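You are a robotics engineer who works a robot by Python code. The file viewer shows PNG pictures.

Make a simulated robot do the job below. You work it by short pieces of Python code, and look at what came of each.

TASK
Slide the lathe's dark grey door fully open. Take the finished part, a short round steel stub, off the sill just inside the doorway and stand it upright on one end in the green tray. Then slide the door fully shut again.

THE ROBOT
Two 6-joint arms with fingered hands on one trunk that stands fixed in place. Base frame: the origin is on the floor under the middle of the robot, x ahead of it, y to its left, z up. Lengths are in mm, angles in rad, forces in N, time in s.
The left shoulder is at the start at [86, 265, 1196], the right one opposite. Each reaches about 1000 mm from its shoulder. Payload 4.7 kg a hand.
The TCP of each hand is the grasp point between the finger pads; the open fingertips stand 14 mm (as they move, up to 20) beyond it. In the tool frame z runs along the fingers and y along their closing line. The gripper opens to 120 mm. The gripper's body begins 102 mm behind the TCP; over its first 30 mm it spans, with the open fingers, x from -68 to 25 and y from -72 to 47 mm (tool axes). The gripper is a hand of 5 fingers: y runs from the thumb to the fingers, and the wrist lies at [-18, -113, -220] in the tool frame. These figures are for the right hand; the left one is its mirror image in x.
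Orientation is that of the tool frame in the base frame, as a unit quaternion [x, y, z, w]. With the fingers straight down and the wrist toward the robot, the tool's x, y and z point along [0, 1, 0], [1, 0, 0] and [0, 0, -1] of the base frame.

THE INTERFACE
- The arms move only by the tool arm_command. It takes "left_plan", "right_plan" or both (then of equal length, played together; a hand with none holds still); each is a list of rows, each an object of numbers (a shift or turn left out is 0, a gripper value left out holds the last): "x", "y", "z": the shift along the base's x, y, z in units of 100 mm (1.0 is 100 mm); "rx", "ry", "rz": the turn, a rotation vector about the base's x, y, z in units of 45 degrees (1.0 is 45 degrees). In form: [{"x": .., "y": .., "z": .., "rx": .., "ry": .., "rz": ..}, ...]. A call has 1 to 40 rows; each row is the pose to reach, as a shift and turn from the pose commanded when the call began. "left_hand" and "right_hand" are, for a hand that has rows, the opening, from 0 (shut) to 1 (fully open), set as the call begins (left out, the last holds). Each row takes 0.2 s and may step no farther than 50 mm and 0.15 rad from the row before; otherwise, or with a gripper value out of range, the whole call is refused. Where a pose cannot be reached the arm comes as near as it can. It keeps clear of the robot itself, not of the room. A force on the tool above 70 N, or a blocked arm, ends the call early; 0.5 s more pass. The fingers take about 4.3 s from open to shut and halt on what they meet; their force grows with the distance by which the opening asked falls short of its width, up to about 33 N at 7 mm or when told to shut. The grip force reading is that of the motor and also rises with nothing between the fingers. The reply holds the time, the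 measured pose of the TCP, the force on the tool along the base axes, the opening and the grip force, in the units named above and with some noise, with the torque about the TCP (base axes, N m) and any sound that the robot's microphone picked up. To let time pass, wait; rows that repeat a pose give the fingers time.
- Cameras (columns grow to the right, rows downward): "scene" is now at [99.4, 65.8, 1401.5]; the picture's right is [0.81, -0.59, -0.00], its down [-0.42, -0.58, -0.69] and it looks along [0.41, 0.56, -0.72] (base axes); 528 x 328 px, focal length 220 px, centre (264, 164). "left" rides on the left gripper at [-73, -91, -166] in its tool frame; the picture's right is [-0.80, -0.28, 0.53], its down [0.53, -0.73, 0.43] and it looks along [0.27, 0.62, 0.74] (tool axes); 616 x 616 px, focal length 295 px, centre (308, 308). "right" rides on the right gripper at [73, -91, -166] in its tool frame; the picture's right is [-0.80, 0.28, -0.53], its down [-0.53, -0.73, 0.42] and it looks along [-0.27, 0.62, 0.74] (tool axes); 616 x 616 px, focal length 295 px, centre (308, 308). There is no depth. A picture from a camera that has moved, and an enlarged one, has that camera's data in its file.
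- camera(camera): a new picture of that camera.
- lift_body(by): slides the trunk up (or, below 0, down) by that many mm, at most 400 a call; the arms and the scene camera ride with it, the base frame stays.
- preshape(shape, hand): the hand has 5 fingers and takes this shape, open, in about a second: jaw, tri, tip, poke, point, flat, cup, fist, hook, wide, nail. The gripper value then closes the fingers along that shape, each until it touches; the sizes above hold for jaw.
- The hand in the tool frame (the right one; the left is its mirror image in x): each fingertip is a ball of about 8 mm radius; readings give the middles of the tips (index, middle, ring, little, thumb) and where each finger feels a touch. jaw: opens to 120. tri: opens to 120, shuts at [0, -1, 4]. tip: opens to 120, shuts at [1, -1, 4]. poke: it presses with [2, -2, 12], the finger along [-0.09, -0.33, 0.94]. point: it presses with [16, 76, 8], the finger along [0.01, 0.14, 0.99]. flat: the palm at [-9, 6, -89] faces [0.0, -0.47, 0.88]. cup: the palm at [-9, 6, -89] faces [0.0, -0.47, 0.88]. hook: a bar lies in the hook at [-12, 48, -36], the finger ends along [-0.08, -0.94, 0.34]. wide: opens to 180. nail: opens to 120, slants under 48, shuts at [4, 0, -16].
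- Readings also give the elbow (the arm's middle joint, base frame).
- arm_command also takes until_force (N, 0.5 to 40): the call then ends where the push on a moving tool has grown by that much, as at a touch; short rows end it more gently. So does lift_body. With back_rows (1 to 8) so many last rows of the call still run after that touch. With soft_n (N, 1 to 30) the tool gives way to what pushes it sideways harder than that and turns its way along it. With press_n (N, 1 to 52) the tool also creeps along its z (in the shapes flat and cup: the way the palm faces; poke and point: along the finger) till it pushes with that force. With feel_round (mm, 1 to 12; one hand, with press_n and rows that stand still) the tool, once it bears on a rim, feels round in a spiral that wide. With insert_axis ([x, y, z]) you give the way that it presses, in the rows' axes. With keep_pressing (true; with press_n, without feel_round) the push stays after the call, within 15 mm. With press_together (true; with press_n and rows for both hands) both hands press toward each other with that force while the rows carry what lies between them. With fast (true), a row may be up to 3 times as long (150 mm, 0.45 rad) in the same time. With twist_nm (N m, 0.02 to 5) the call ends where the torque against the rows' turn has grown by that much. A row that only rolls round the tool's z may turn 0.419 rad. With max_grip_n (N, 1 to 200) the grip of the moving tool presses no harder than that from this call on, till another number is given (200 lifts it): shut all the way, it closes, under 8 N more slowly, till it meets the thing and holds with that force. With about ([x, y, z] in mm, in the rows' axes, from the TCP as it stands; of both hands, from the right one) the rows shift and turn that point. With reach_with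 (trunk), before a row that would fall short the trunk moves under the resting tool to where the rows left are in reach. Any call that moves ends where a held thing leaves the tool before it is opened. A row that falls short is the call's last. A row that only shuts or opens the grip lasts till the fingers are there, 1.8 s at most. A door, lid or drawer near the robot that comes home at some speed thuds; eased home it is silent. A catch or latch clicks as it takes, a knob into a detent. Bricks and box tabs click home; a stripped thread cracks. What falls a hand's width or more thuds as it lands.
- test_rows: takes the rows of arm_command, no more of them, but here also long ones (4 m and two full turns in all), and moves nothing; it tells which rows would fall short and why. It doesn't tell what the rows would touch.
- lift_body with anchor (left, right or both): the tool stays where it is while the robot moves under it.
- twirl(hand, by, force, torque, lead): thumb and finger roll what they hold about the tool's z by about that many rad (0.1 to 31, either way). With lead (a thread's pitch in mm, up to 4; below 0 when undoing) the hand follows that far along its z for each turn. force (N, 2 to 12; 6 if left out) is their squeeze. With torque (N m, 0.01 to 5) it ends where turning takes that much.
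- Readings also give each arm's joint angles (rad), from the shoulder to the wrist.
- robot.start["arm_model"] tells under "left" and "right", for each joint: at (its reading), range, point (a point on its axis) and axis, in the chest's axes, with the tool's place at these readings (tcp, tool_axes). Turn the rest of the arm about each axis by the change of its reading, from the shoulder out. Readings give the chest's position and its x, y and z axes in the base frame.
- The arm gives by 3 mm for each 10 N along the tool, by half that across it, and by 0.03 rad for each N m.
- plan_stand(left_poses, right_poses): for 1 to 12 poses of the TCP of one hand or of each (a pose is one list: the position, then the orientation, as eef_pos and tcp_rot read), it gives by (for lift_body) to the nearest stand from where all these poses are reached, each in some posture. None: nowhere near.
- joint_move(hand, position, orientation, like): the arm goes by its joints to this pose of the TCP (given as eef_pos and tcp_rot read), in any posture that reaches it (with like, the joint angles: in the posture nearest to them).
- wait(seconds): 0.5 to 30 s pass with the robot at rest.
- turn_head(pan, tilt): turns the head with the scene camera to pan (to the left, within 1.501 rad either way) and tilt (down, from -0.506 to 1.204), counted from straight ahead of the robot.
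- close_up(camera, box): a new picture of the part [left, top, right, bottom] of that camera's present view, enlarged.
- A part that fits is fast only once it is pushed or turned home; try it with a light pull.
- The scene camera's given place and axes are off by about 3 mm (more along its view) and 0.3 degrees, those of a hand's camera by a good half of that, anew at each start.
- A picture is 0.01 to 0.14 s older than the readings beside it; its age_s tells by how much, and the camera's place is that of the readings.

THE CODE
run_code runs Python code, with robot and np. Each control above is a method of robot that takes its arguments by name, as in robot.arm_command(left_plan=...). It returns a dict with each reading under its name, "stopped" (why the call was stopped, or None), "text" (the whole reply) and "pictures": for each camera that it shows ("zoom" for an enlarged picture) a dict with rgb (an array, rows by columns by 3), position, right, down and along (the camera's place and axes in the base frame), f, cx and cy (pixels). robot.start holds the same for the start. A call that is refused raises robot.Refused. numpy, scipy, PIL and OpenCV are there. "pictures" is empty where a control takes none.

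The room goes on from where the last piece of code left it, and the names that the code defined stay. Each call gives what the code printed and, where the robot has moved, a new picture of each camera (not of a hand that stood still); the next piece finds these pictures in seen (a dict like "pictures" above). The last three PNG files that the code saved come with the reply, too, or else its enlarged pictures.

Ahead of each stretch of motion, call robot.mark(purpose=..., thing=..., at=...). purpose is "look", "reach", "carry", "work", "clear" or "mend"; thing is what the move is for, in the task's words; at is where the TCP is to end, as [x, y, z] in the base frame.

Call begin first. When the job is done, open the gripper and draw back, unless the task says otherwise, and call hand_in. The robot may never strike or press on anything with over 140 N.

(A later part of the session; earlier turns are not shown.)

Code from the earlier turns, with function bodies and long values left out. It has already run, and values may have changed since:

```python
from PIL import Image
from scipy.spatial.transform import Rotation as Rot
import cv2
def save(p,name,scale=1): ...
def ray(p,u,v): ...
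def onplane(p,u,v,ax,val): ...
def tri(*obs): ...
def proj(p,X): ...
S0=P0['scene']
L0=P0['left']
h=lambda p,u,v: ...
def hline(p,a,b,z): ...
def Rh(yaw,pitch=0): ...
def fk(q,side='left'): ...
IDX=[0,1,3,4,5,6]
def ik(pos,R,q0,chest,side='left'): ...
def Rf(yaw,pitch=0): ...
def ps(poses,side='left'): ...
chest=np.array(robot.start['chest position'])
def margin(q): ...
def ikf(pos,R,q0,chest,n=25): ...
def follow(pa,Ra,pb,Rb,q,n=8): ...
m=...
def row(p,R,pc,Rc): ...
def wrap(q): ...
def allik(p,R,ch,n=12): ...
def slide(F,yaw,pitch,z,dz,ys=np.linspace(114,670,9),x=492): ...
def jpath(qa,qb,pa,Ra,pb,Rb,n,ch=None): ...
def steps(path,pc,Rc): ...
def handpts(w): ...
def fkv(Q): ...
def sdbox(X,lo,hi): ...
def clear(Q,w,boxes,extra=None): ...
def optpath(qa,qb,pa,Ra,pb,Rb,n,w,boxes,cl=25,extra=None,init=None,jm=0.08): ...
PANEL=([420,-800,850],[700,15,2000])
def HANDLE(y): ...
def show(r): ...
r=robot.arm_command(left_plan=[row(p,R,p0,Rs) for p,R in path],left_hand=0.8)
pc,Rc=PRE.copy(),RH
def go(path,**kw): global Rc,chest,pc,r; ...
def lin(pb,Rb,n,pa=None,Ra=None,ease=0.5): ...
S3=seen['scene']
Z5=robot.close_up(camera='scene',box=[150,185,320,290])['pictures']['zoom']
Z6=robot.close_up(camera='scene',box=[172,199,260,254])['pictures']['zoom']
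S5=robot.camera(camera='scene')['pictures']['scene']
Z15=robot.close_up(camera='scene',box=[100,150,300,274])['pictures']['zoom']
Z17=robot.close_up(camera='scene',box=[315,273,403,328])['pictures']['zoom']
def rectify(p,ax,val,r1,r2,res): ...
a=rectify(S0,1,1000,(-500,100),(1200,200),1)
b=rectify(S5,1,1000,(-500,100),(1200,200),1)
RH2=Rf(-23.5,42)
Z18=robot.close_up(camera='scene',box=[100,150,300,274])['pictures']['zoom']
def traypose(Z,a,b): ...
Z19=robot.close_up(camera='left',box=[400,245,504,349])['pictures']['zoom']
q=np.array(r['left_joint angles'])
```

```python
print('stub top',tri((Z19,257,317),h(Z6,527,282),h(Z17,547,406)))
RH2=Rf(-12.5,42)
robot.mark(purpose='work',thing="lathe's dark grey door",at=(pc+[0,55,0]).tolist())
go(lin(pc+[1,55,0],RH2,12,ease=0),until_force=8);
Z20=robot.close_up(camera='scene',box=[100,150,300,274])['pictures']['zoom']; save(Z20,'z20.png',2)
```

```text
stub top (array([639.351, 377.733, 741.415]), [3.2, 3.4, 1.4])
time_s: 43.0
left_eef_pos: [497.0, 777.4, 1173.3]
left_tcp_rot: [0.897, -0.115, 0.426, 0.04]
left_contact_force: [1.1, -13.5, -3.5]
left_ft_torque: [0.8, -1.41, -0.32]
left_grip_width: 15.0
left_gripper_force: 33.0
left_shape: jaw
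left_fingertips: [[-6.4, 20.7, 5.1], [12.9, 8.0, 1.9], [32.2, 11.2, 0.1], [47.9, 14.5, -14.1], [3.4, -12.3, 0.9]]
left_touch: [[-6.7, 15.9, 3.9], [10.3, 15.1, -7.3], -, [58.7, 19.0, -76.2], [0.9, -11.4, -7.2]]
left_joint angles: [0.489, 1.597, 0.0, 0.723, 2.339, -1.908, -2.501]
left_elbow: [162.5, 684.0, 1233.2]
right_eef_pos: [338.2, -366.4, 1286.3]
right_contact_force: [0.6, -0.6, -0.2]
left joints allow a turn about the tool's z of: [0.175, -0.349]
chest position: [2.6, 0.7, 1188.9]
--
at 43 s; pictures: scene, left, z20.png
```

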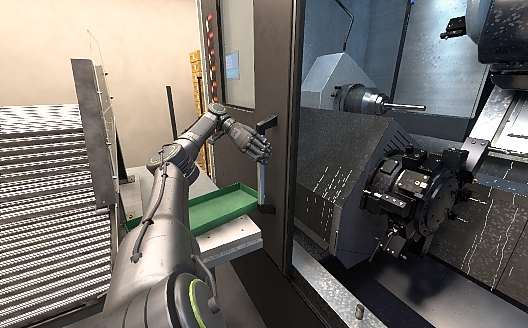

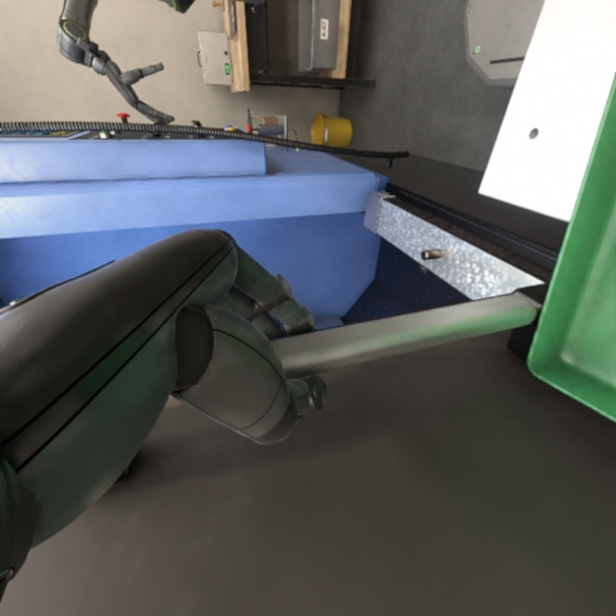

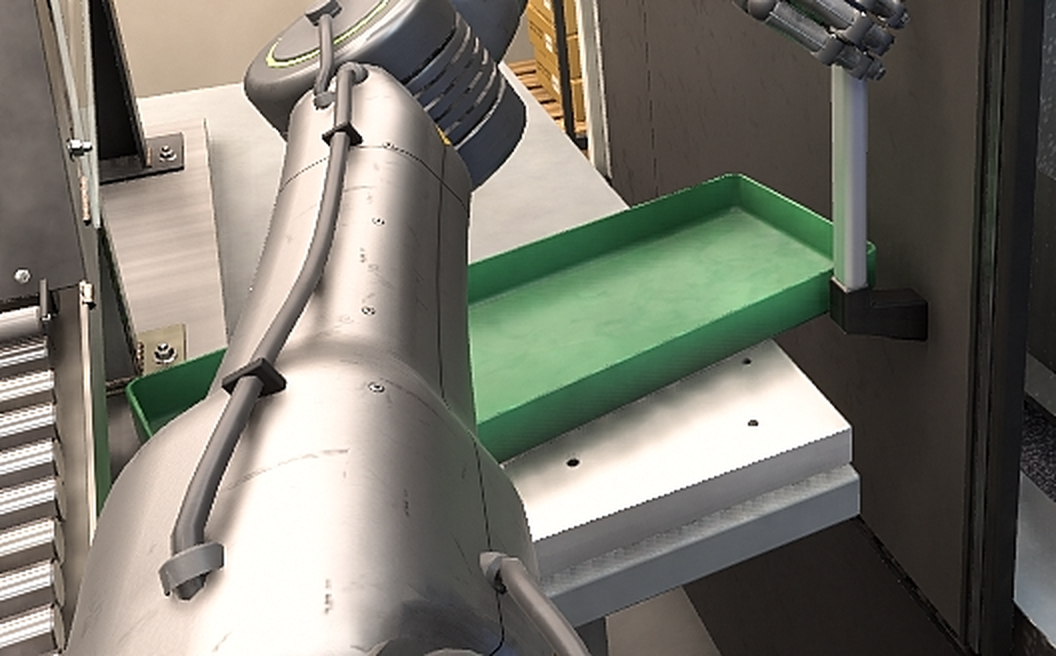

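```python
traypose(Z20,(127,382),(738,172))
RH2=Rf(0,42)
robot.mark(purpose='work',thing="lathe's dark grey door",at=(pc+[0,50,0]).tolist())
go(lin(pc+[1,50,0],RH2,11,ease=0),until_force=8);
Z21=robot.close_up(camera='scene',box=[100,150,300,274])['pictures']['zoom']; save(Z21,'z21.png',2)
```

```text
corners [ -0.216 886.033] [481.5   985.344] centre [260.429 839.707] angle 11.648963682446855
time_s: 46.1
left_eef_pos: [505.5, 828.9, 1175.0]
left_tcp_rot: [0.901, -0.013, 0.434, -0.019]
left_contact_force: [5.8, -6.1, 1.1]
left_ft_torque: [0.3, -0.65, 0.17]
left_grip_width: 9.4
left_gripper_force: 33.0
left_shape: jaw
left_fingertips: [[-5.0, 18.7, 5.1], [13.3, 1.0, 1.9], [31.4, 5.3, -0.4], [49.6, 12.1, -14.8], [0.2, -8.0, 0.4]]
left_touch: [[-9.3, 20.0, -4.2], [9.3, 19.3, -19.4], -, [58.3, 16.3, -88.9], [-0.8, -7.7, -9.7]]
left_joint angles: [0.436, 1.628, 0.0, 0.674, 2.334, -1.744, -2.464]
left_elbow: [150.2, 685.7, 1238.7]
right_eef_pos: [337.8, -365.7, 1285.7]
right_contact_force: [0.5, 0.0, -0.3]
left joints allow a turn about the tool's z of: [0.698, -0.349]
chest position: [2.5, 0.8, 1188.6]
stopped in row 11 (left hand): the force on the tool changed by as much as was asked; the commanded pose now lies on the row's line, as far along as the tool got
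--
at 46 s; pictures: scene, left, z21.png
```

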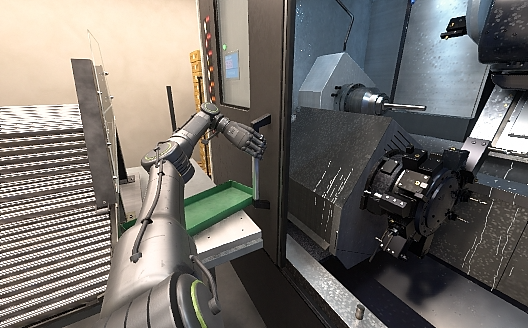

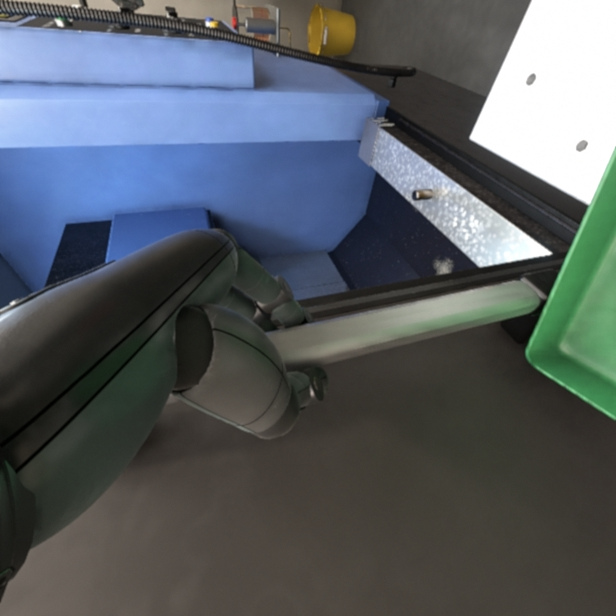

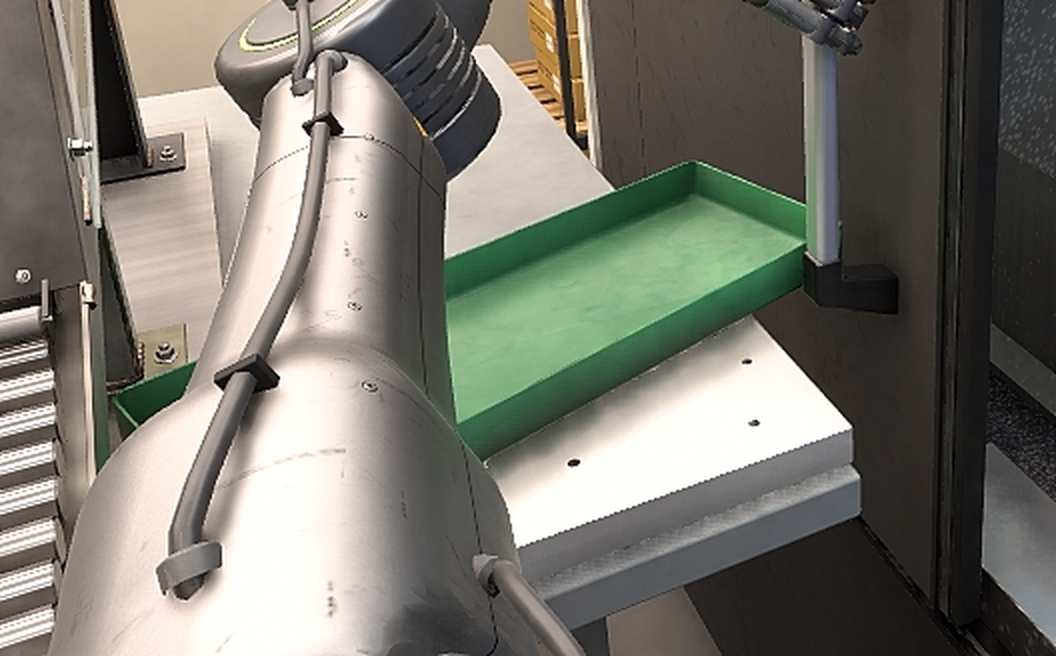

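```python
traypose(Z21,(113,398),(693,160))
for Z,u,v in [(Z15,983,388),(Z18,967,374),(Z20,928,339),(Z21,898,312)]: print(onplane(Z,u/2,v/2,0,544))
q=np.array(r['left_joint angles'])
for dy,yw in [(25,2),(45,5),(45,7),(70,12),(95,18)]: print(dy,yw,ikf(pc+[0,dy,0],Rf(yw,42),q,chest))
print((Rc*Rf(0,42).inv()).as_rotvec(degrees=True))
RH2=Rot.from_euler('z',6,degrees=True)*Rc
robot.mark(purpose='work',thing="lathe's dark grey door",at=(pc+[0,45,0]).tolist())
go(lin(pc+[2,45,0],RH2,10,ease=0),until_force=16);
Z22=robot.close_up(camera='scene',box=[100,150,300,274])['pictures']['zoom']; save(Z22,'z22.png',2)
```

```text
corners [ -8.17  870.329] [ 454.905 1031.427] centre [255.567 858.319] angle 19.18218671155266
[544.    679.543 919.427]
[544.    701.469 918.811]
[544.    756.956 918.997]
[544.    804.903 918.533]
25 2 (array([ 1.268,  1.496,  0.   , -0.003,  1.413, -2.027, -2.712]), np.float64(0.04440091109987446))
45 5 (array([ 0.834,  1.514,  0.   ,  0.375,  1.934, -2.007, -2.425]), np.float64(0.2315446198679971))
45 7 (array([ 1.018,  1.515,  0.   ,  0.195,  1.699, -1.964, -2.528]), np.float64(0.19894898640619327))
70 12 (array([ 0.809,  1.527,  0.   ,  0.372,  1.934, -1.918, -2.378]), np.float64(0.25377682075969515))
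95 18 (array([ 0.789,  1.53 ,  0.   ,  0.372,  1.934, -1.863, -2.328]), np.float64(0.33013542149359965))
[ 2.595 -3.438 -0.475]
time_s: 48.9
left_eef_pos: [508.8, 876.6, 1177.4]
left_tcp_rot: [0.89, 0.022, 0.454, -0.047]
left_contact_force: [2.7, 2.2, 4.3]
left_ft_torque: [-0.08, -0.46, -0.04]
left_grip_width: 6.4
left_gripper_force: 33.2
left_shape: jaw
left_fingertips: [[-7.6, 17.6, 4.8], [13.0, -1.4, 1.0], [31.4, 5.3, -0.4], [49.9, 10.9, -15.4], [-2.0, -3.0, 0.6]]
left_touch: [[-11.0, 23.6, -10.1], [11.2, 21.5, -26.0], -, [58.1, 16.5, -84.3], [-3.3, -5.0, -12.0]]
left_joint angles: [0.789, 1.557, 0.0, 0.354, 1.97, -1.848, -2.587]
left_elbow: [200.3, 673.3, 1248.5]
right_eef_pos: [336.2, -364.5, 1287.7]
right_contact_force: [-0.7, -0.3, 0.8]
left joints allow a turn about the tool's z of: [0.524, -0.524]
chest position: [0.9, 2.2, 1188.9]
stopped in row 10 (left hand): the force on the tool changed by as much as was asked; the commanded pose now lies on the row's line, as far along as the tool got
--
at 49 s; pictures: scene, left, z22.png
```

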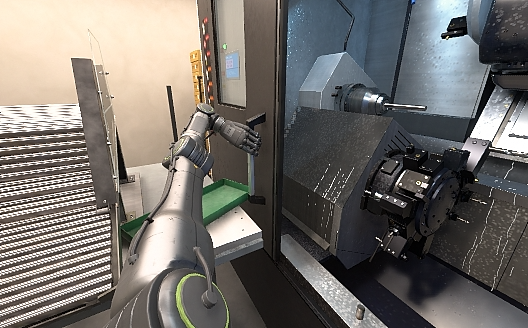

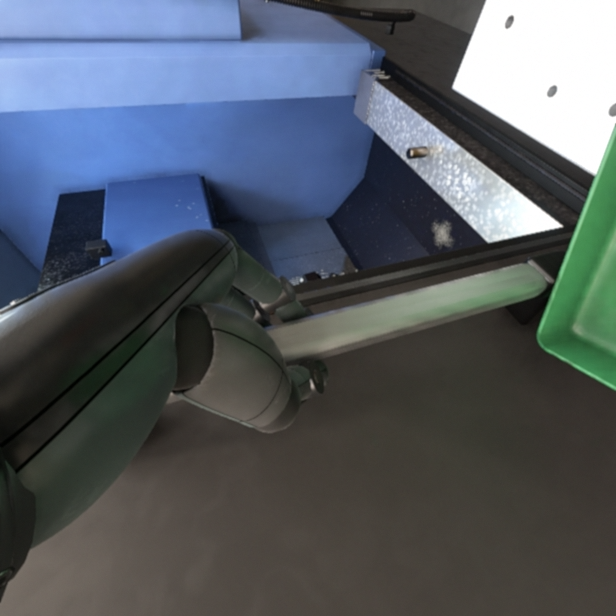

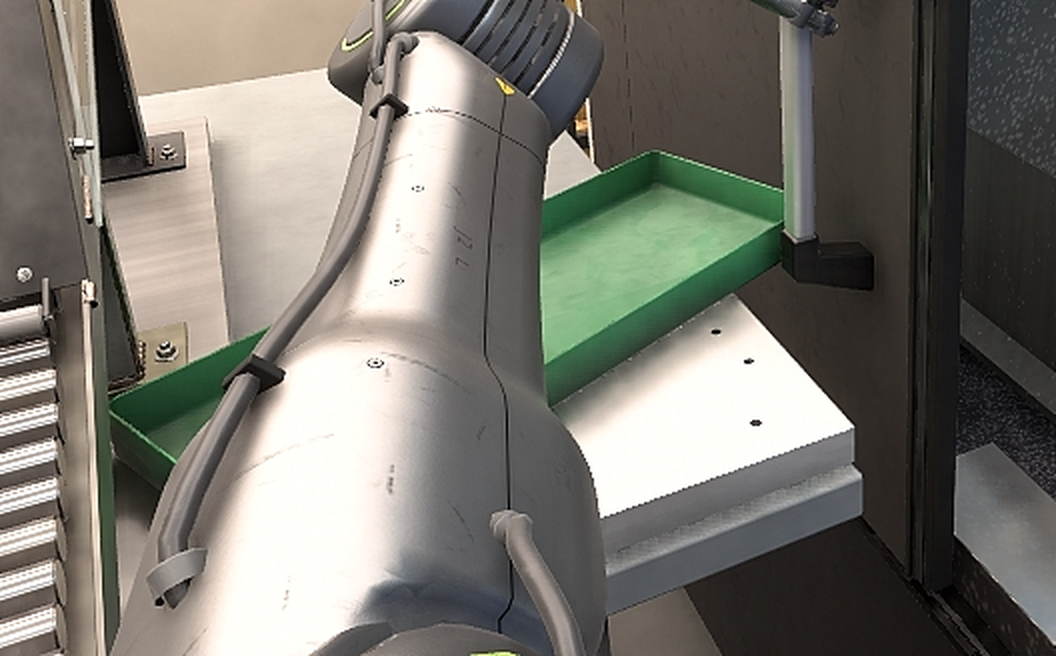

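```python
L6=seen['left']
traypose(Z22,(106,402),(655,149))
print('handle right side',onplane(Z22,874/2,289/2,0,544),'door right edge',onplane(Z22,910/2,570/2,0,544))
print('left plate',onplane(Z22,993/2,443/2,2,695),'right plate',onplane(Z5,874/2,325/2,2,695),onplane(Z5,838/2,482/2,2,695), onplane(L6,362,72,2,695),onplane(L6,354,112,2,695))
for dy,yw in [(20,5),(20,8),(40,10),(40,14),(50,14),(50,18)]:
    print(dy,yw,robot.test_rows(left_plan=[row(p,R,pc,Rc) for p,R in lin(pc+[0,dy,0],Rot.from_euler('z',yw,degrees=True)*Rc,8,ease=0)])['text'])
```

```text
corners [-12.423 866.436] [ 431.03  1072.483] centre [250.599 880.585] angle 24.92163422126672
handle right side [544.    847.769 918.256] door right edge [544.    782.41  662.895]
left plate [687.773 857.331 695.   ] right plate [691.875  89.294 695.   ] [581.525  87.461 695.   ] [595.436   1.086 695.   ] [701.729  -5.225 695.   ]
20 5 every row is in reach
left fingertips at the last pose, as now bent (base frame): [[509.0, 875.0, 1165.0], [515.0, 895.0, 1185.0], [526.0, 889.0, 1201.0], [526.0, 882.0, 1224.0], [505.0, 896.0, 1174.0]]
20 8 every row is in reach
left fingertips at the last pose, as now bent (base frame): [[510.0, 875.0, 1165.0], [515.0, 896.0, 1185.0], [527.0, 890.0, 1201.0], [527.0, 883.0, 1224.0], [504.0, 896.0, 1174.0]]
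40 10 every row is in reach
left fingertips at the last pose, as now bent (base frame): [[510.0, 895.0, 1165.0], [514.0, 916.0, 1185.0], [527.0, 911.0, 1201.0], [527.0, 903.0, 1224.0], [504.0, 916.0, 1174.0]]
40 14 every row is in reach
left fingertips at the last pose, as now bent (base frame): [[511.0, 896.0, 1165.0], [514.0, 916.0, 1185.0], [527.0, 912.0, 1201.0], [528.0, 905.0, 1224.0], [504.0, 916.0, 1174.0]]
50 14 every row is in reach
left fingertips at the last pose, as now bent (base frame): [[511.0, 906.0, 1165.0], [514.0, 926.0, 1185.0], [527.0, 922.0, 1201.0], [528.0, 915.0, 1224.0], [504.0, 926.0, 1174.0]]
50 18 every row is in reach
left fingertips at the last pose, as now bent (base frame): [[512.0, 906.0, 1165.0], [514.0, 927.0, 1185.0], [527.0, 924.0, 1201.0], [528.0, 916.0, 1224.0], [504.0, 926.0, 1174.0]]
at 49 s; pictures: scene
```

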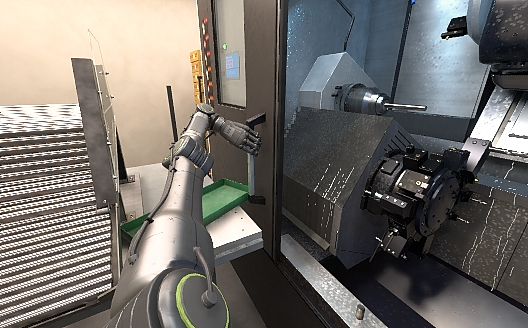

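```python
q0=np.array([0.45,1.6,0,0.8,2.35,-1.7,-2.46])
for pt in (42,30):
  print('pitch',pt)
  for y in (860,880,900,925,950,975,1000,1025):
    o=[]
    for yw in (10,15,20,25,30,35,40,45,50):
        qq,e=ikf(np.array([488,y,1175]),Rf(yw,pt),q0,chest);o.append('%5.2f/%.1f'%(margin(qq),qq[3]) if e<0.005 else '    -    ')
    print(y,*o)
```

```text
pitch 42
860  0.35/0.6  0.20/0.8     -         -         -         -         -         -         -    
880  0.16/0.4  0.40/0.6  0.22/0.8     -         -         -         -         -         -    
900     -      0.20/0.3  0.44/0.6  0.26/0.7     -         -         -         -         -    
925     -         -         -      0.44/0.5  0.43/0.7 -0.10/0.8     -         -         -    
950     -         -         -         -      0.31/0.3  0.56/0.6  0.31/0.7     -         -    
975     -         -         -         -         -         -      0.46/0.5  0.56/0.7  0.30/0.8
1000     -         -         -         -         -         -         -      0.29/0.3  0.54/0.6
1025     -         -         -         -         -         -         -         -         -    
pitch 30
860 -0.26/0.8     -         -         -         -         -         -         -         -    
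880  0.17/0.6 -0.36/0.8     -         -         -         -         -         -         -    
900  0.28/0.4  0.16/0.6 -0.46/0.8     -         -         -         -         -         -    
925     -         -      0.26/0.6 -0.21/0.7     -         -         -         -         -    
950     -         -         -      0.38/0.5 -0.02/0.7     -         -         -         -    
975     -         -         -         -      0.37/0.4  0.16/0.6 -0.57/0.8     -         -    
1000     -         -         -         -         -      0.16/0.2  0.36/0.6  0.02/0.7     -    
1025     -         -         -         -         -         -         -      0.45/0.5  0.33/0.7
at 49 s; pictures: none, as the robot has not moved
```

```python
print('table corner',tri(h(L0,135,1193),h(Z21,490,45)))
RH2=Rf(30,42)
tgt=np.array([491,936,1176.])
n=16;path=[]
for i,(p,R) in enumerate(lin(tgt,RH2,n,ease=0)):
    s=(i+1)/n;p=p.copy();p[1]=pc[1]+(tgt[1]-pc[1])*s**1.3;path.append((p,R))
print(robot.test_rows(left_plan=[row(p,R,pc,Rc) for p,R in path])['text'])
robot.mark(purpose='work',thing="lathe's dark grey door",at=tgt.tolist())
go(path,left_hand=0.2,until_force=26);
Z23=robot.close_up(camera='scene',box=[100,150,300,274])['pictures']['zoom']; save(Z23,'z23.png',2)
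```

```text
table corner (array([ 431.055, 1793.704,  885.549]), [1.4, 1.4])
every row is in reach
left fingertips at the last pose, as now bent (base frame): [[496.0, 915.0, 1165.0], [496.0, 938.0, 1183.0], [510.0, 938.0, 1197.0], [514.0, 934.0, 1221.0], [486.0, 934.0, 1173.0]]
time_s: 52.8
left_eef_pos: [490.8, 937.1, 1175.7]
left_tcp_rot: [0.875, 0.226, 0.413, -0.112]
left_contact_force: [-9.2, -14.5, -9.6]
left_ft_torque: [1.6, -1.7, -0.25]
left_grip_width: 28.1
left_gripper_force: 0.0
left_shape: jaw
left_fingertips: [[-7.5, 26.1, 5.1], [12.6, 21.6, 4.3], [32.3, 20.4, -0.6], [49.6, 22.6, -13.5], [-0.1, -22.5, 2.8]]
left_touch: [[-9.5, 26.1, -6.4], -, -, [60.8, 24.6, -69.0], -]
left_joint angles: [0.311, 1.682, 0.0, 0.599, 2.33, -1.389, -2.255]
left_elbow: [131.9, 688.4, 1248.8]
right_eef_pos: [336.4, -367.1, 1286.3]
right_contact_force: [0.7, 0.1, 0.1]
left joints allow a turn about the tool's z of: [0.349, -0.175]
chest position: [0.2, -0.4, 1188.6]
--
at 53 s; pictures: scene, left, z23.png
```

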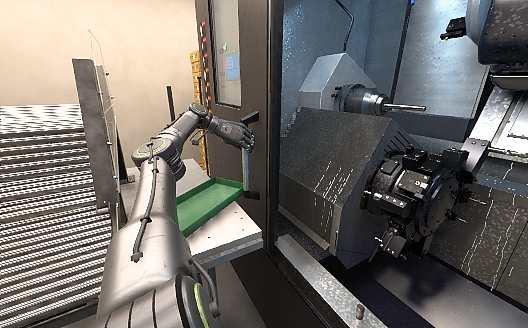

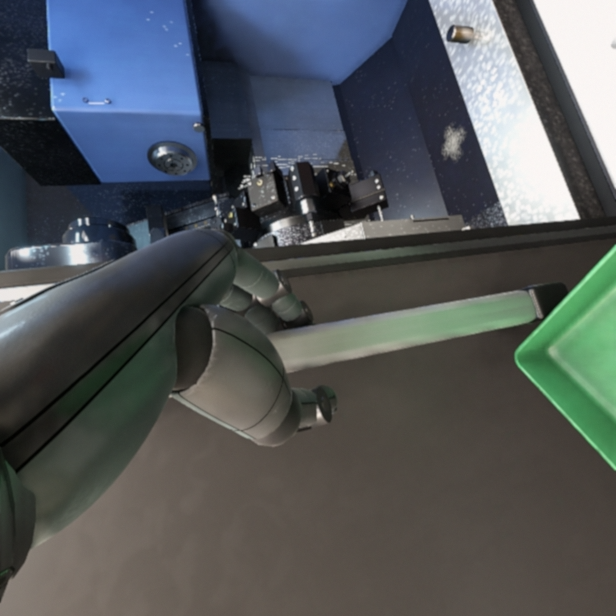

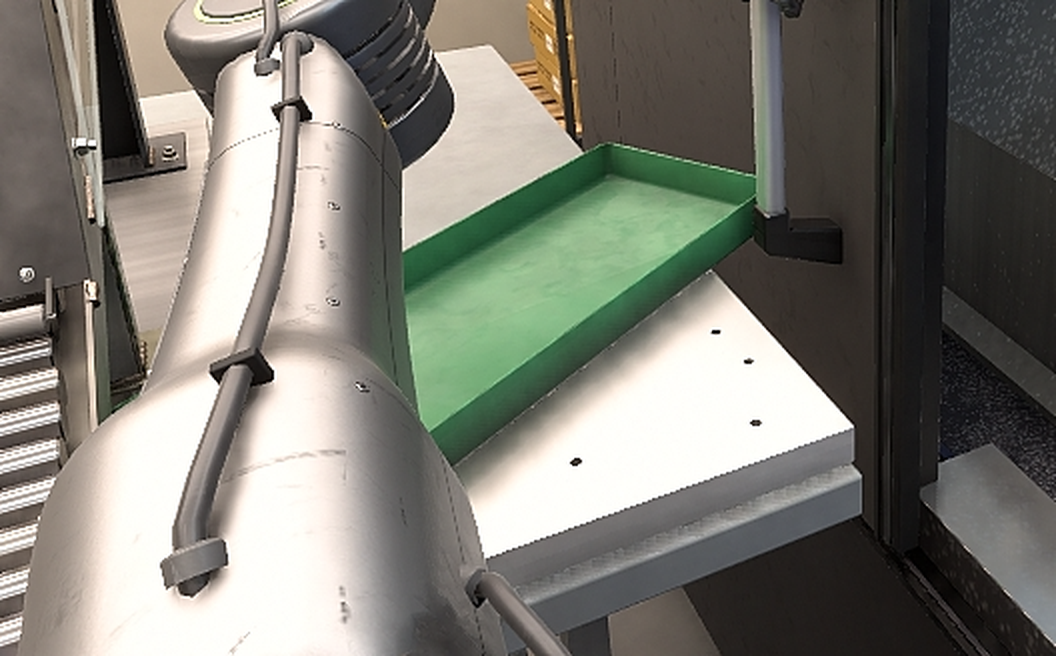

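```python
L7=seen['left']
print('handle right side',onplane(Z23,843/2,262/2,0,544))
A=onplane(Z23,402/2,248/2,2,990)[:2];B=onplane(Z23,608/2,141/2,2,990)[:2];d=(B-A)/np.linalg.norm(B-A)
c=B-d*245+np.array([d[1],-d[0]])*98;print(B,c,np.degrees(np.arctan2(d[1],d[0])),'near corner',onplane(L7,515,357,2,990))
Z24=robot.close_up(camera='left',box=[415,0,519,104])['pictures']['zoom']; save(Z24,'z24.png',1)
Z25=robot.close_up(camera='scene',box=[160,30,272,200])['pictures']['zoom']; save(Z25,'z25.png',2)
```

```text
handle right side [544.    903.211 918.625]
[ 398.613 1116.654] [239.836 905.897] 31.205567468012156 near corner [507.114 961.925 990.   ]
at 53 s; pictures: z24.png, z25.png
```

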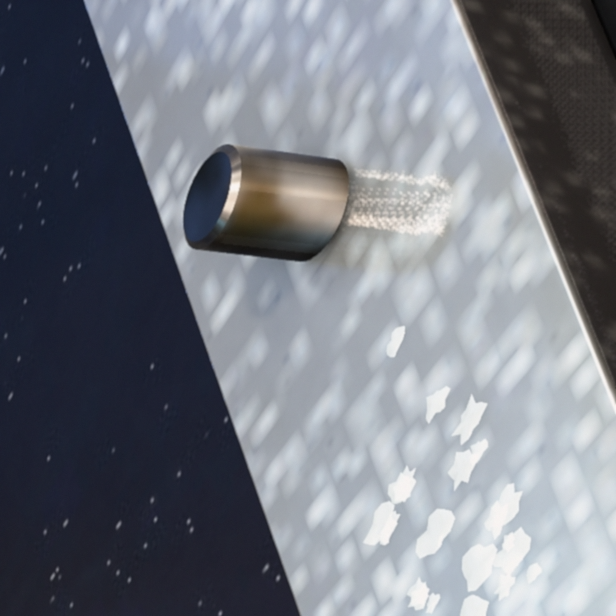

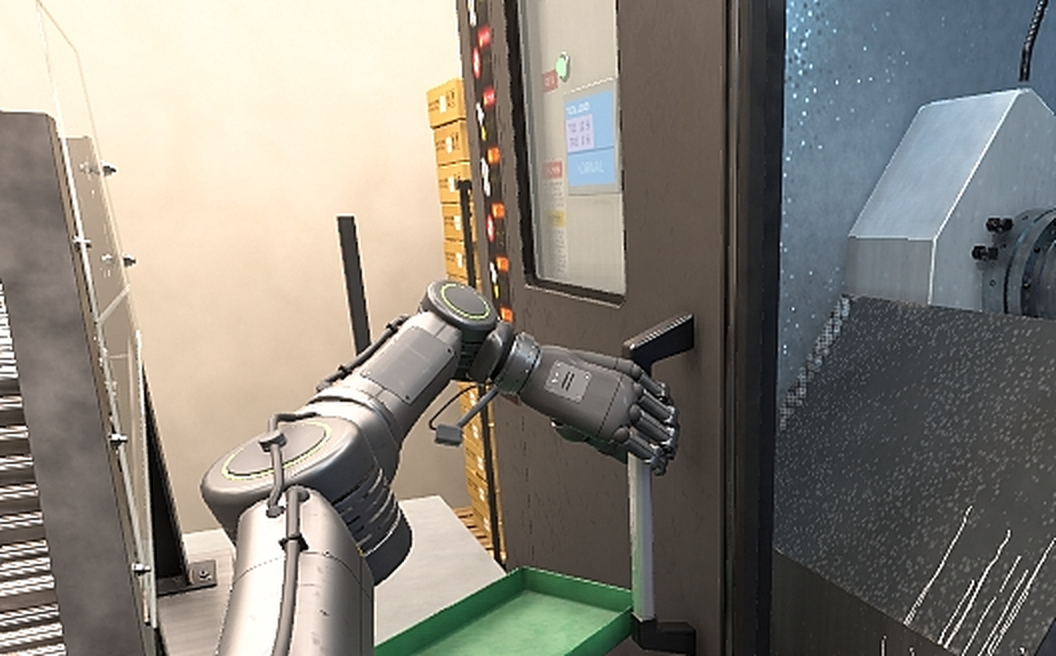

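```python
RH2=Rf(41,42)
tgt=np.array([485,986,1175.])
path=lin(tgt,RH2,12,ease=0)
print(robot.test_rows(left_plan=[row(p,R,pc,Rc) for p,R in path])['text'])
robot.mark(purpose='work',thing="lathe's dark grey door",at=tgt.tolist())
go(path,until_force=14);
Z26=robot.close_up(camera='scene',box=[100,150,300,274])['pictures']['zoom']; save(Z26,'z26.png',2)
```

```text
every row is in reach
left fingertips at the last pose, as now bent (base frame): [[499.0, 961.0, 1165.0], [505.0, 974.0, 1180.0], [513.0, 980.0, 1196.0], [516.0, 980.0, 1219.0], [470.0, 1000.0, 1171.0]]
time_s: 54.4
left_eef_pos: [494.3, 950.6, 1178.4]
left_tcp_rot: [0.862, 0.229, 0.428, -0.146]
left_contact_force: [-7.2, -18.5, -3.6]
left_ft_torque: [1.58, -0.92, -0.22]
left_grip_width: 28.5
left_gripper_force: 0.0
left_shape: jaw
left_fingertips: [[-7.0, 26.0, 4.1], [12.6, 21.6, 4.3], [32.3, 20.4, -0.6], [50.8, 22.4, -13.4], [-0.1, -22.5, 2.8]]
left_touch: [[-10.9, 29.3, -14.6], -, -, [61.3, 24.6, -67.7], -]
left_joint angles: [0.22, 1.703, 0.0, 0.639, 2.395, -1.286, -2.299]
left_elbow: [123.4, 689.8, 1254.3]
right_eef_pos: [336.7, -367.5, 1286.0]
right_contact_force: [-0.8, 0.9, -0.8]
left joints allow a turn about the tool's z of: [0.873, 0.0]
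chest position: [1.1, -1.1, 1189.5]
stopped in row 6 (left hand): the force on the tool changed by as much as was asked; the commanded pose now lies on the row's line, as far along as the tool got
--
at 54 s; pictures: scene, left, z26.png
```

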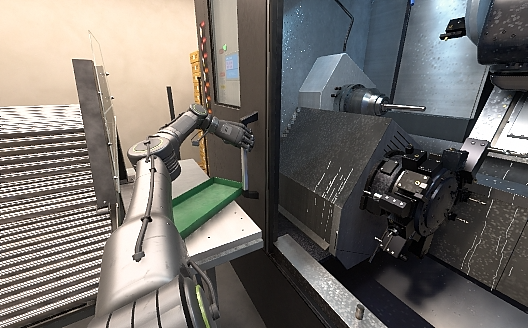

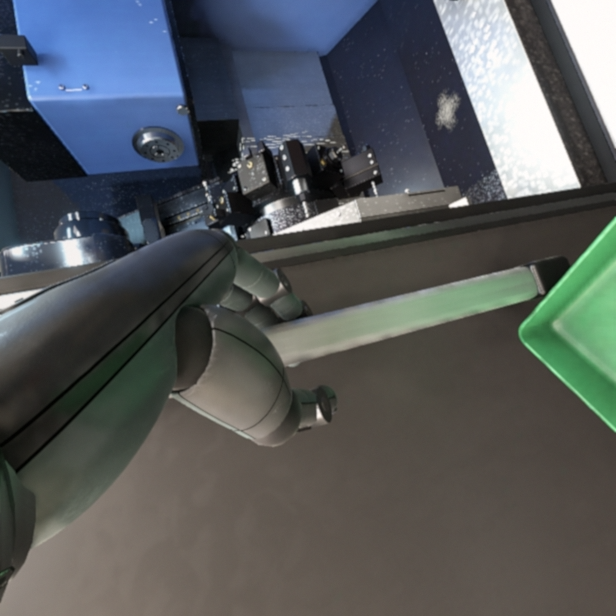

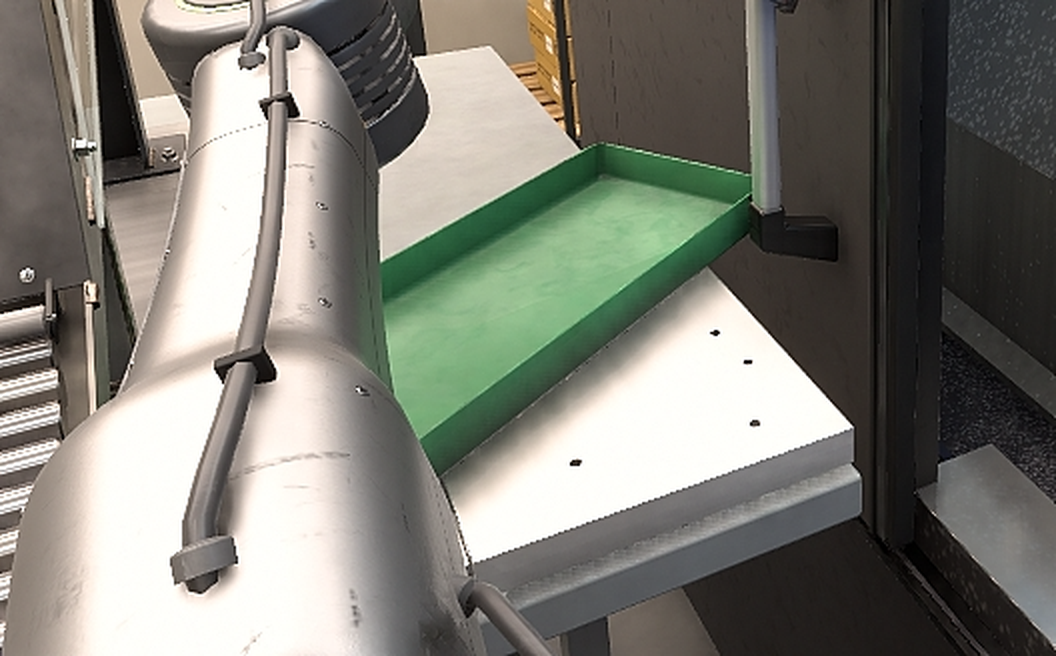

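```python
L8=seen['left']
print('handle right side',onplane(Z26,838/2,260/2,0,544),'near corner',onplane(L8,520,332,2,990))
w=robot.wait(seconds=0.5);print({k:v for k,v in w.items() if k.startswith('left') and ('force' in k or 'pos' in k)})
Z27=robot.close_up(camera='left',box=[416,200,616,440])['pictures']['zoom']; save(Z27,'z27.png',1.5)
Z28=robot.close_up(camera='scene',box=[230,180,340,290])['pictures']['zoom']; save(Z28,'z28.png',2)
print('stub top',tri((Z19,257,317),h(Z6,527,282),h(Z17,547,406),(Z24,207,198)))
```

```text
handle right side [544.    911.712 917.536] near corner [503.889 968.693 990.   ]
{'left_eef_pos': [494.6, 949.1, 1177.6], 'left_contact_force': [-7.3, -17.6, -4.1], 'left_mean force': [-7.1, -17.38, -3.56], 'left_gripper_force': 0.1}
stub top (array([641.395, 378.444, 740.744]), [2.6, 4.5, 2.1, 4.2])
at 55 s; pictures: scene, z27.png, z28.png
```

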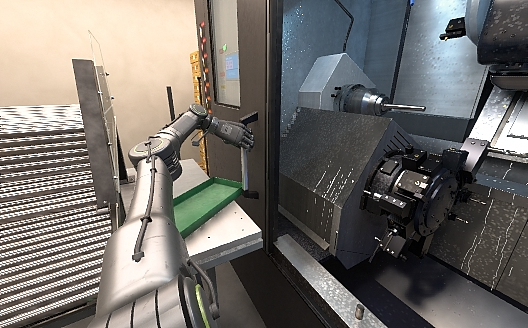

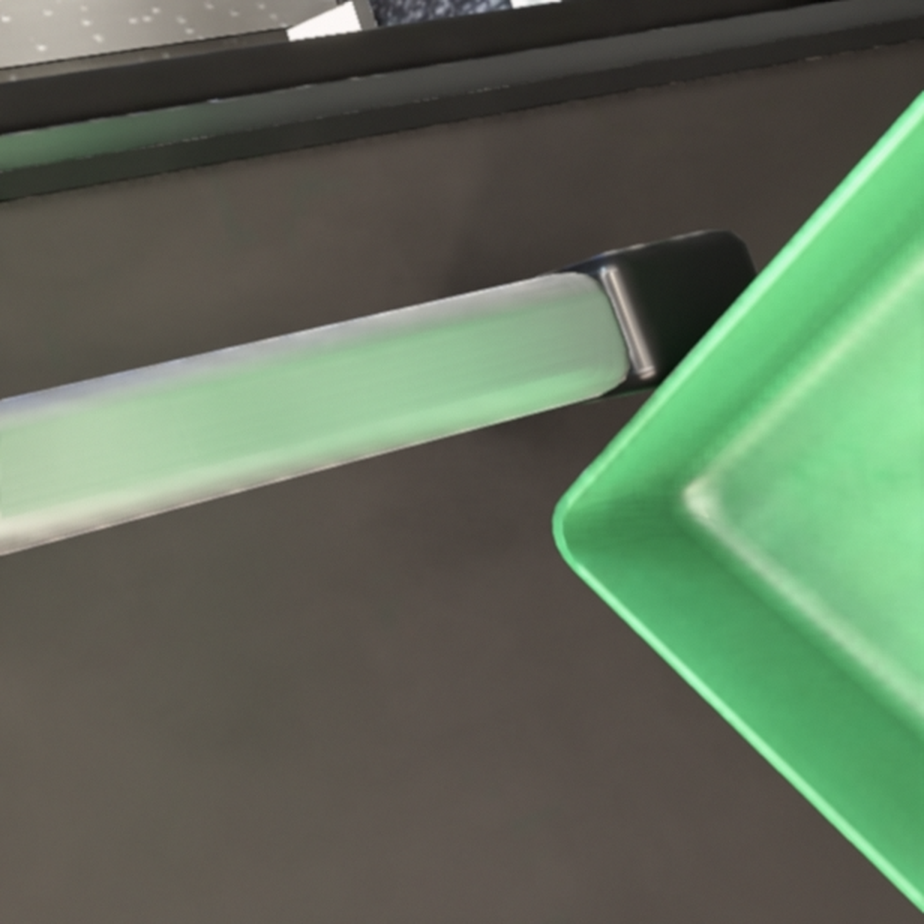

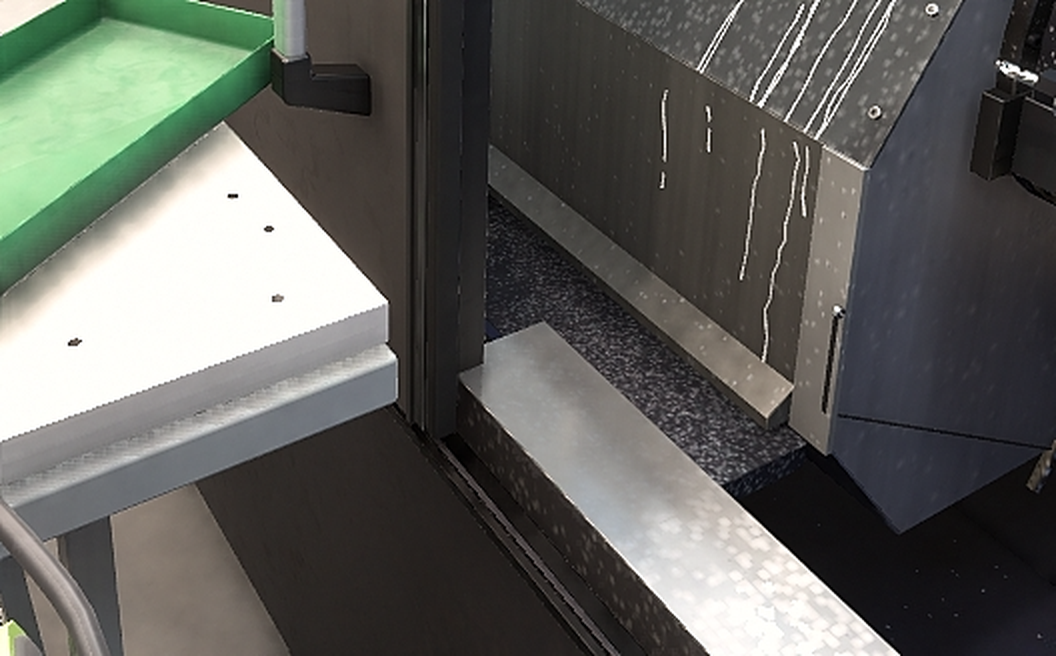

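```python
print('hand only',tri((Z19,257,317),(Z24,207,198),(L6,409.5,154)))
top=np.array([641,378,741.])
def cyl_overlay(p,c,rad,hh,sc=1):
    im=np.array(Image.fromarray(np.asarray(p['rgb']).astype('uint8')).resize((int(p['rgb'].shape[1]*sc),int(p['rgb'].shape[0]*sc)),Image.LANCZOS))
    for z in (0,-hh):
        pts=np.array([proj(p,np.array(c)+[rad*np.cos(a),rad*np.sin(a),z])*sc for a in np.linspace(0,2*np.pi,40)])
        cv2.polylines(im,[(pts*16).astype(np.int32)],True,(255,0,0),1,cv2.LINE_AA,4)
    return im
for p,a,b in [(Z24,(290,151),(280,259)),(Z19,(305,276),(317,338)),(Z6,(496/2,335/2),(573/2,320/2)),(Z17,(485/2,455/2),(584/2,480/2))]:
    d=np.linalg.norm(top-[0,0,22]-p['position']);print('dia',d*np.linalg.norm(ray(p,*a)[1]-ray(p,*b)[1]))
print('sill spot',tri((Z24,396,341),h(Z6,372,346),h(Z17,335,357),(Z19,484,338)))
print('bed cover corner',tri(h(Z28,900,532),h(Z5,329,96)))
def Rd(yaw,tilt=0):
    return Rot.from_euler('z',yaw,degrees=True)*Rot.from_euler('y',-tilt,degrees=True)*Rot.from_matrix(np.array([[0,1,0],[1,0,0],[0,0,-1]]).T)
for nm,P,yaws in [('pick',[641,378,729],(-90,-60,-30,0,30,60)),('place',[240,908,987],(-30,0,30,60,90,120))]:
  for yw in yaws:
    print(nm,yw,[(q[IDX].round(2).tolist(),round(margin(q),2),fkv(q[None,IDX])[2][0,2].round().tolist()) for q in allik(np.array(P,float),Rd(yw),chest,8) if q[5]<0])
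print(r['left_joint angles'])
```

```text
hand only (array([640.965, 384.732, 747.635]), [2.7, 1.0, 1.7])
dia 26.249632551590132
dia 24.50383137792567
dia 25.3882262276654
dia 25.672961363410842
sill spot (array([633.693, 439.763, 695.553]), [4.4, 4.5, 1.9, 2.8])
bed cover corner (array([917.695, 637.184, 531.361]), [0.8, 0.8])
pick -90 [([0.58, 0.55, 1.17, 1.18, -1.76, -1.47], np.float64(0.25), [335.0, 463.0, 910.0])]
pick -60 [([0.43, 0.58, 1.43, 1.11, -1.49, -0.94], np.float64(0.52), [279.0, 484.0, 882.0])]
pick -30 [([0.32, 0.54, 1.65, 0.81, -1.34, -0.36], np.float64(0.67), [239.0, 477.0, 855.0])]
pick 0 [([0.28, 0.44, 1.79, 0.37, -1.4, 0.17], np.float64(0.61), [226.0, 439.0, 828.0])]
pick 30 [([0.31, 0.29, 1.81, -0.06, -1.58, 0.59], np.float64(0.43), [240.0, 379.0, 811.0])]
pick 60 [([0.4, 0.18, 1.71, -0.39, -1.78, 0.98], np.float64(0.22), [273.0, 328.0, 815.0])]
place -30 []
place 0 []
place 30 []
place 60 []
place 90 []
place 120 []
[0.22, 1.703, 0.0, 0.639, 2.395, -1.286, -2.299]
at 55 s; pictures: none, as the robot has not moved
```

```python
def best(P,R):
    o=[]
    for q0 in ([0.5,1.5,0,1.4,2.0,-1.6,-1.0],[0.4,0.6,0,1.5,1.1,-1.5,-0.9],[0.0,1.0,0,1.4,0.5,-1.5,0.3],[0.8,2.0,0,1.7,2.0,-1.6,0.36]):
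        q,e=ikf(np.array(P,float),R,np.array(q0),chest,40);q=wrap(q)
        if e<0.003 and q[5]<0: o.append((margin(q),q))
    return max(o,key=lambda a:a[0]) if o else (None,None)
yaws=(-30,0,30,60,90,120,150,180,210)
for nm,P in [('pick',[641,379,729]),('place',[240,908,987]),('place2',[200,860,987])]:
    print(nm,yaws)
    for pt in (30,45,60,70,80,90,105,120,135):
        print(pt,*['  -  ' if (m:=best(P,Rf(yw,pt))[0]) is None else '%5.2f'%m for yw in yaws])
```

```text
pick (-30, 0, 30, 60, 90, 120, 150, 180, 210)
30  0.31  0.84  0.64  0.46  0.31  0.35  0.07   -     -  
45  0.51  0.86  0.64  0.58  0.41  0.37  0.04   -     -  
60  0.32  0.68  0.72  0.63  0.54  0.34  0.06 -0.15 -0.18
70  0.20  0.52  0.72  0.68  0.53  0.34  0.10 -0.13 -0.26
80  0.08  0.38  0.62  0.67  0.54  0.36  0.15 -0.08 -0.26
90 -0.01  0.25  0.52  0.67  0.61  0.43  0.23 -0.01 -0.22
105 -0.05  0.11  0.38  0.66  0.76  0.62  0.40  0.17 -0.09
120   -     -    0.26  0.62  0.91  0.70  0.61  0.41  0.11
135   -     -     -    0.52  0.99  0.77  0.61  0.44  0.34
place (-30, 0, 30, 60, 90, 120, 150, 180, 210)
30   -     -     -     -     -     -     -   -0.12 -0.15
45   -     -     -     -     -     -     -    0.14 -0.20
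60   -     -     -     -     -     -     -     -   -0.01
70   -     -     -     -     -     -     -     -     -  
80   -     -    0.18   -     -     -     -     -     -  
90   -     -     -   -0.06   -     -     -     -     -  
105   -     -     -     -   -0.04   -     -     -     -  
120 -0.34   -     -     -     -     -     -     -     -  
135 -0.09   -     -     -     -   -0.15   -     -     -  
place2 (-30, 0, 30, 60, 90, 120, 150, 180, 210)
30   -     -     -     -     -     -     -    0.07 -0.40
45   -   -0.20   -     -     -     -     -     -   -0.04
60 -0.21   -     -     -     -     -     -     -     -  
70 -0.12   -     -     -     -     -     -     -     -  
80 -0.06 -0.06   -     -     -     -     -     -     -  
90 -0.07  0.08   -     -     -     -     -     -     -  
105 -0.19 -0.23 -0.04 -0.20   -     -     -     -     -  
120 -0.37 -0.43   -     -   -0.07   -     -     -     -  
135 -0.43   -     -     -     -   -0.71   -     -     -
at 55 s; pictures: none, as the robot has not moved
```

```python
A=onplane(Z26,383/2,262/2,2,990)[:2];B=onplane(Z26,602/2,141/2,2,990)[:2];td=(B-A)/np.linalg.norm(B-A);tn=np.array([td[1],-td[0]])
tc=B-td*245+tn*98;print(B,tc,np.degrees(np.arctan2(td[1],td[0])))
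yaws=(-30,-15,0,15,30,45,60,75,90,105,120,135)
for s,o in [(50,20),(100,25),(140,30)]:
    P=np.r_[tc+td*s+tn*o,987];print(P.round(),yaws)
    for pt in (45,60,70,80,90,100):
        print(pt,*['  -  ' if (m:=best(P,Rf(yw,pt))[0]) is None else '%5.2f'%m for yw in yaws])
```

```text
[ 394.701 1122.002] [244.48  905.062] 33.49768969160387
[297. 916. 987.] (-30, -15, 0, 15, 30, 45, 60, 75, 90, 105, 120, 135)
45   -     -     -   -0.25   -     -     -     -     -     -     -     -  
60   -     -     -    0.25   -     -     -     -     -     -     -     -  
70   -     -     -     -    0.09   -     -     -     -     -     -     -  
80   -     -     -     -    0.14  0.16   -     -     -     -     -     -  
90   -     -     -     -     -     -    0.34   -     -     -     -     -  
100   -     -     -     -     -     -     -    0.44 -0.27   -     -     -  
[342. 939. 987.] (-30, -15, 0, 15, 30, 45, 60, 75, 90, 105, 120, 135)
45   -     -     -    0.23  0.01   -     -     -     -     -     -     -  
60   -     -     -     -    0.22   -     -     -     -     -     -     -  
70   -     -     -     -     -    0.22   -     -     -     -     -     -  
80   -     -     -     -     -     -    0.39   -     -     -     -     -  
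90   -     -     -     -     -     -     -    0.56 -0.02   -     -     -  
100   -     -     -     -     -     -     -     -    0.46  0.04   -     -  
[378. 957. 987.] (-30, -15, 0, 15, 30, 45, 60, 75, 90, 105, 120, 135)
45   -     -     -     -   -0.01   -     -     -     -     -     -    0.66
60   -     -     -     -     -    0.17   -     -     -     -     -    0.69
70   -     -     -     -     -    0.34  0.33   -     -     -     -     -  
80   -     -     -     -     -     -    0.24  0.56  0.20   -     -     -  
90   -     -     -     -     -     -     -     -    0.61  0.42   -     -  
100   -     -     -     -     -     -     -     -     -    0.57  0.34   -
at 55 s; pictures: none, as the robot has not moved
```

```python
pc=np.array([489.5,950,1175.7]);Rc=Rf(33,42)
chest=np.array([2.,0,1189.3])
q=np.array(r['left_joint angles'])
rel=[(np.array([489,945,1175.]),Rf(32.5,42)),(np.array([487,938,1173.]),Rf(31,42)),(np.array([482,932,1170.]),Rf(29.5,42.5)),(np.array([473,926,1165.]),Rf(27.5,43.5)),(np.array([461,920,1159.]),Rf(25,45)),(np.array([446,913,1152.]),Rf(22,47))]
for i,(p,R) in enumerate(rel):
    q,e=ikf(p,R,q,chest);w_=min(60,28+5.6*i);H=handpts(w_)[:5];X=R.apply(H[:,:3])+p
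    print(q[IDX].round(2),round(e,4),round(margin(q),2),(np.linalg.norm(X[:,:2]-[484,930],axis=1)-21).round(),X[:,0].max().round())
DOORO=([544,845,0],[620,1900,2200]);LOWER=([544,-800,0],[692,1000,696]);RIGHTJ=([520,-800,0],[900,5,2200]);INNER=([800,-100,0],[1500,1000,2200])
TABLE=([-600,655,0],[430,1800,950]);TRAYN=([0,685,0],[510,1130,992]);FEED=([-600,580,0],[20,1500,1450])
OBS=[DOORO,LOWER,RIGHTJ,INNER,PANEL,TABLE,TRAYN,FEED,HANDLE(930)]
print('turret',tri(h(S3,2*194,2*128),h(S5,730,385)),tri(h(S3,2*222,2*128),h(S5,808,409)))
RP=Rf(45,90);ABOVE=np.array([641,379,800.])
m,qab=best(ABOVE,RP);print(m,qab)
path,Qs=optpath(q,qab,rel[-1][0],rel[-1][1],ABOVE,RP,24,60,OBS,cl=45)
print(robot.test_rows(left_plan=[row(p,R,pc,Rc) for p,R in rel+path])['text'])
```

```text
[ 0.39  1.66  0.56  2.21 -1.41 -2.18] 0.0003 0.53 [-4.  7. 16. 13. 15.] 520.0
[ 0.32  1.68  0.59  2.29 -1.4  -2.2 ] 0.0 0.56 [ 0.  7. 14. 12. 11.] 519.0
[ 0.27  1.69  0.61  2.35 -1.41 -2.22] 0.0 0.52 [ 5.  7. 13. 11. 10.] 515.0
[ 0.23  1.7   0.61  2.39 -1.44 -2.24] 0.0 0.47 [11.  9. 11. 10. 13.] 508.0
[ 0.21  1.71  0.59  2.41 -1.5  -2.27] 0.0 0.45 [22. 15. 13. 13. 21.] 497.0
[ 0.21  1.7   0.57  2.4  -1.58 -2.3 ] 0.0 0.43 [37. 27. 21. 22. 32.] 482.0
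turret (array([1041.862,  692.996,  920.454]), [0.5, 0.5]) (array([ 818.362,  403.424, 1062.596]), [2.0, 2.0])
0.523732150296593 [ 0.417  0.645  0.     1.655  1.043 -1.483 -0.528]
[ 443.  894. 1150.] [ 0.24  1.71  0.61  2.34 -1.63 -2.2 ] clr 28.0 15 elbow [ 123.  686. 1258.]
[ 442.  873. 1148.] [ 0.27  1.71  0.67  2.27 -1.68 -2.1 ] clr 31.0 15 elbow [ 126.  686. 1260.]
[ 443.  850. 1146.] [ 0.31  1.7   0.75  2.19 -1.72 -1.98] clr 35.0 15 elbow [ 130.  685. 1260.]
[ 447.  825. 1143.] [ 0.35  1.69  0.85  2.11 -1.76 -1.87] clr 40.0 15 elbow [ 135.  685. 1258.]
[ 454.  800. 1139.] [ 0.4   1.67  0.95  2.03 -1.79 -1.75] clr 40.0 11 elbow [ 142.  685. 1252.]
[ 465.  773. 1134.] [ 0.44  1.63  1.06  1.95 -1.82 -1.63] clr 42.0 11 elbow [ 152.  685. 1242.]
[ 479.  746. 1126.] [ 0.49  1.59  1.16  1.88 -1.84 -1.52] clr 48.0 11 elbow [ 166.  684. 1228.]
[ 496.  719. 1115.] [ 0.54  1.53  1.24  1.81 -1.86 -1.41] clr 45.0 11 elbow [ 184.  681. 1209.]
[ 515.  692. 1101.] [ 0.59  1.45  1.29  1.74 -1.88 -1.3 ] clr 53.0 11 elbow [ 206.  675. 1188.]
[ 535.  664. 1085.] [ 0.63  1.37  1.33  1.68 -1.89 -1.2 ] clr 68.0 11 elbow [ 230.  666. 1165.]
[ 556.  636. 1068.] [ 0.67  1.29  1.35  1.61 -1.91 -1.12] clr 78.0 4 elbow [ 255.  654. 1142.]
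[ 577.  608. 1048.] [ 0.7   1.2   1.36  1.54 -1.92 -1.04] clr 61.0 15 elbow [ 280.  638. 1119.]
[ 596.  580. 1028.] [ 0.72  1.12  1.37  1.47 -1.93 -0.96] clr 49.0 15 elbow [ 302.  621. 1098.]
[ 612.  553. 1006.] [ 0.73  1.04  1.37  1.41 -1.93 -0.9 ] clr 44.0 15 elbow [ 321.  602. 1077.]
[625. 527. 983.] [ 0.74  0.97  1.37  1.34 -1.93 -0.84] clr 45.0 15 elbow [ 335.  584. 1057.]
[634. 503. 959.] [ 0.72  0.9   1.39  1.29 -1.91 -0.79] clr 47.0 15 elbow [ 342.  568. 1036.]
[641. 480. 935.] [ 0.7   0.85  1.42  1.24 -1.87 -0.74] clr 45.0 15 elbow [ 344.  554. 1015.]
[645. 460. 910.] [ 0.66  0.81  1.45  1.2  -1.83 -0.7 ] clr 45.0 15 elbow [340. 544. 995.]
[646. 442. 887.] [ 0.62  0.77  1.49  1.16 -1.77 -0.66] clr 47.0 15 elbow [332. 536. 974.]
[647. 426. 865.] [ 0.58  0.74  1.54  1.14 -1.71 -0.63] clr 51.0 15 elbow [321. 529. 955.]
[646. 412. 845.] [ 0.53  0.71  1.57  1.11 -1.65 -0.59] clr 56.0 15 elbow [308. 524. 937.]
[644. 399. 828.] [ 0.49  0.69  1.61  1.08 -1.59 -0.57] clr 60.0 14 elbow [295. 518. 922.]
[643. 388. 812.] [ 0.45  0.66  1.63  1.06 -1.53 -0.55] clr 62.0 14 elbow [283. 513. 908.]
[641. 379. 800.] [ 0.42  0.64  1.66  1.04 -1.48 -0.53] clr 64.0 14 elbow [272. 508. 896.]
steps (np.float64(39.62576202484548), 0.10519565161190059)
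every row is in reach
left fingertips at the last pose, as now bent (base frame): [[656.0, 355.0, 794.0], [667.0, 371.0, 796.0], [681.0, 384.0, 801.0], [696.0, 397.0, 816.0], [628.0, 394.0, 796.0]]
at 55 s; pictures: scene
```

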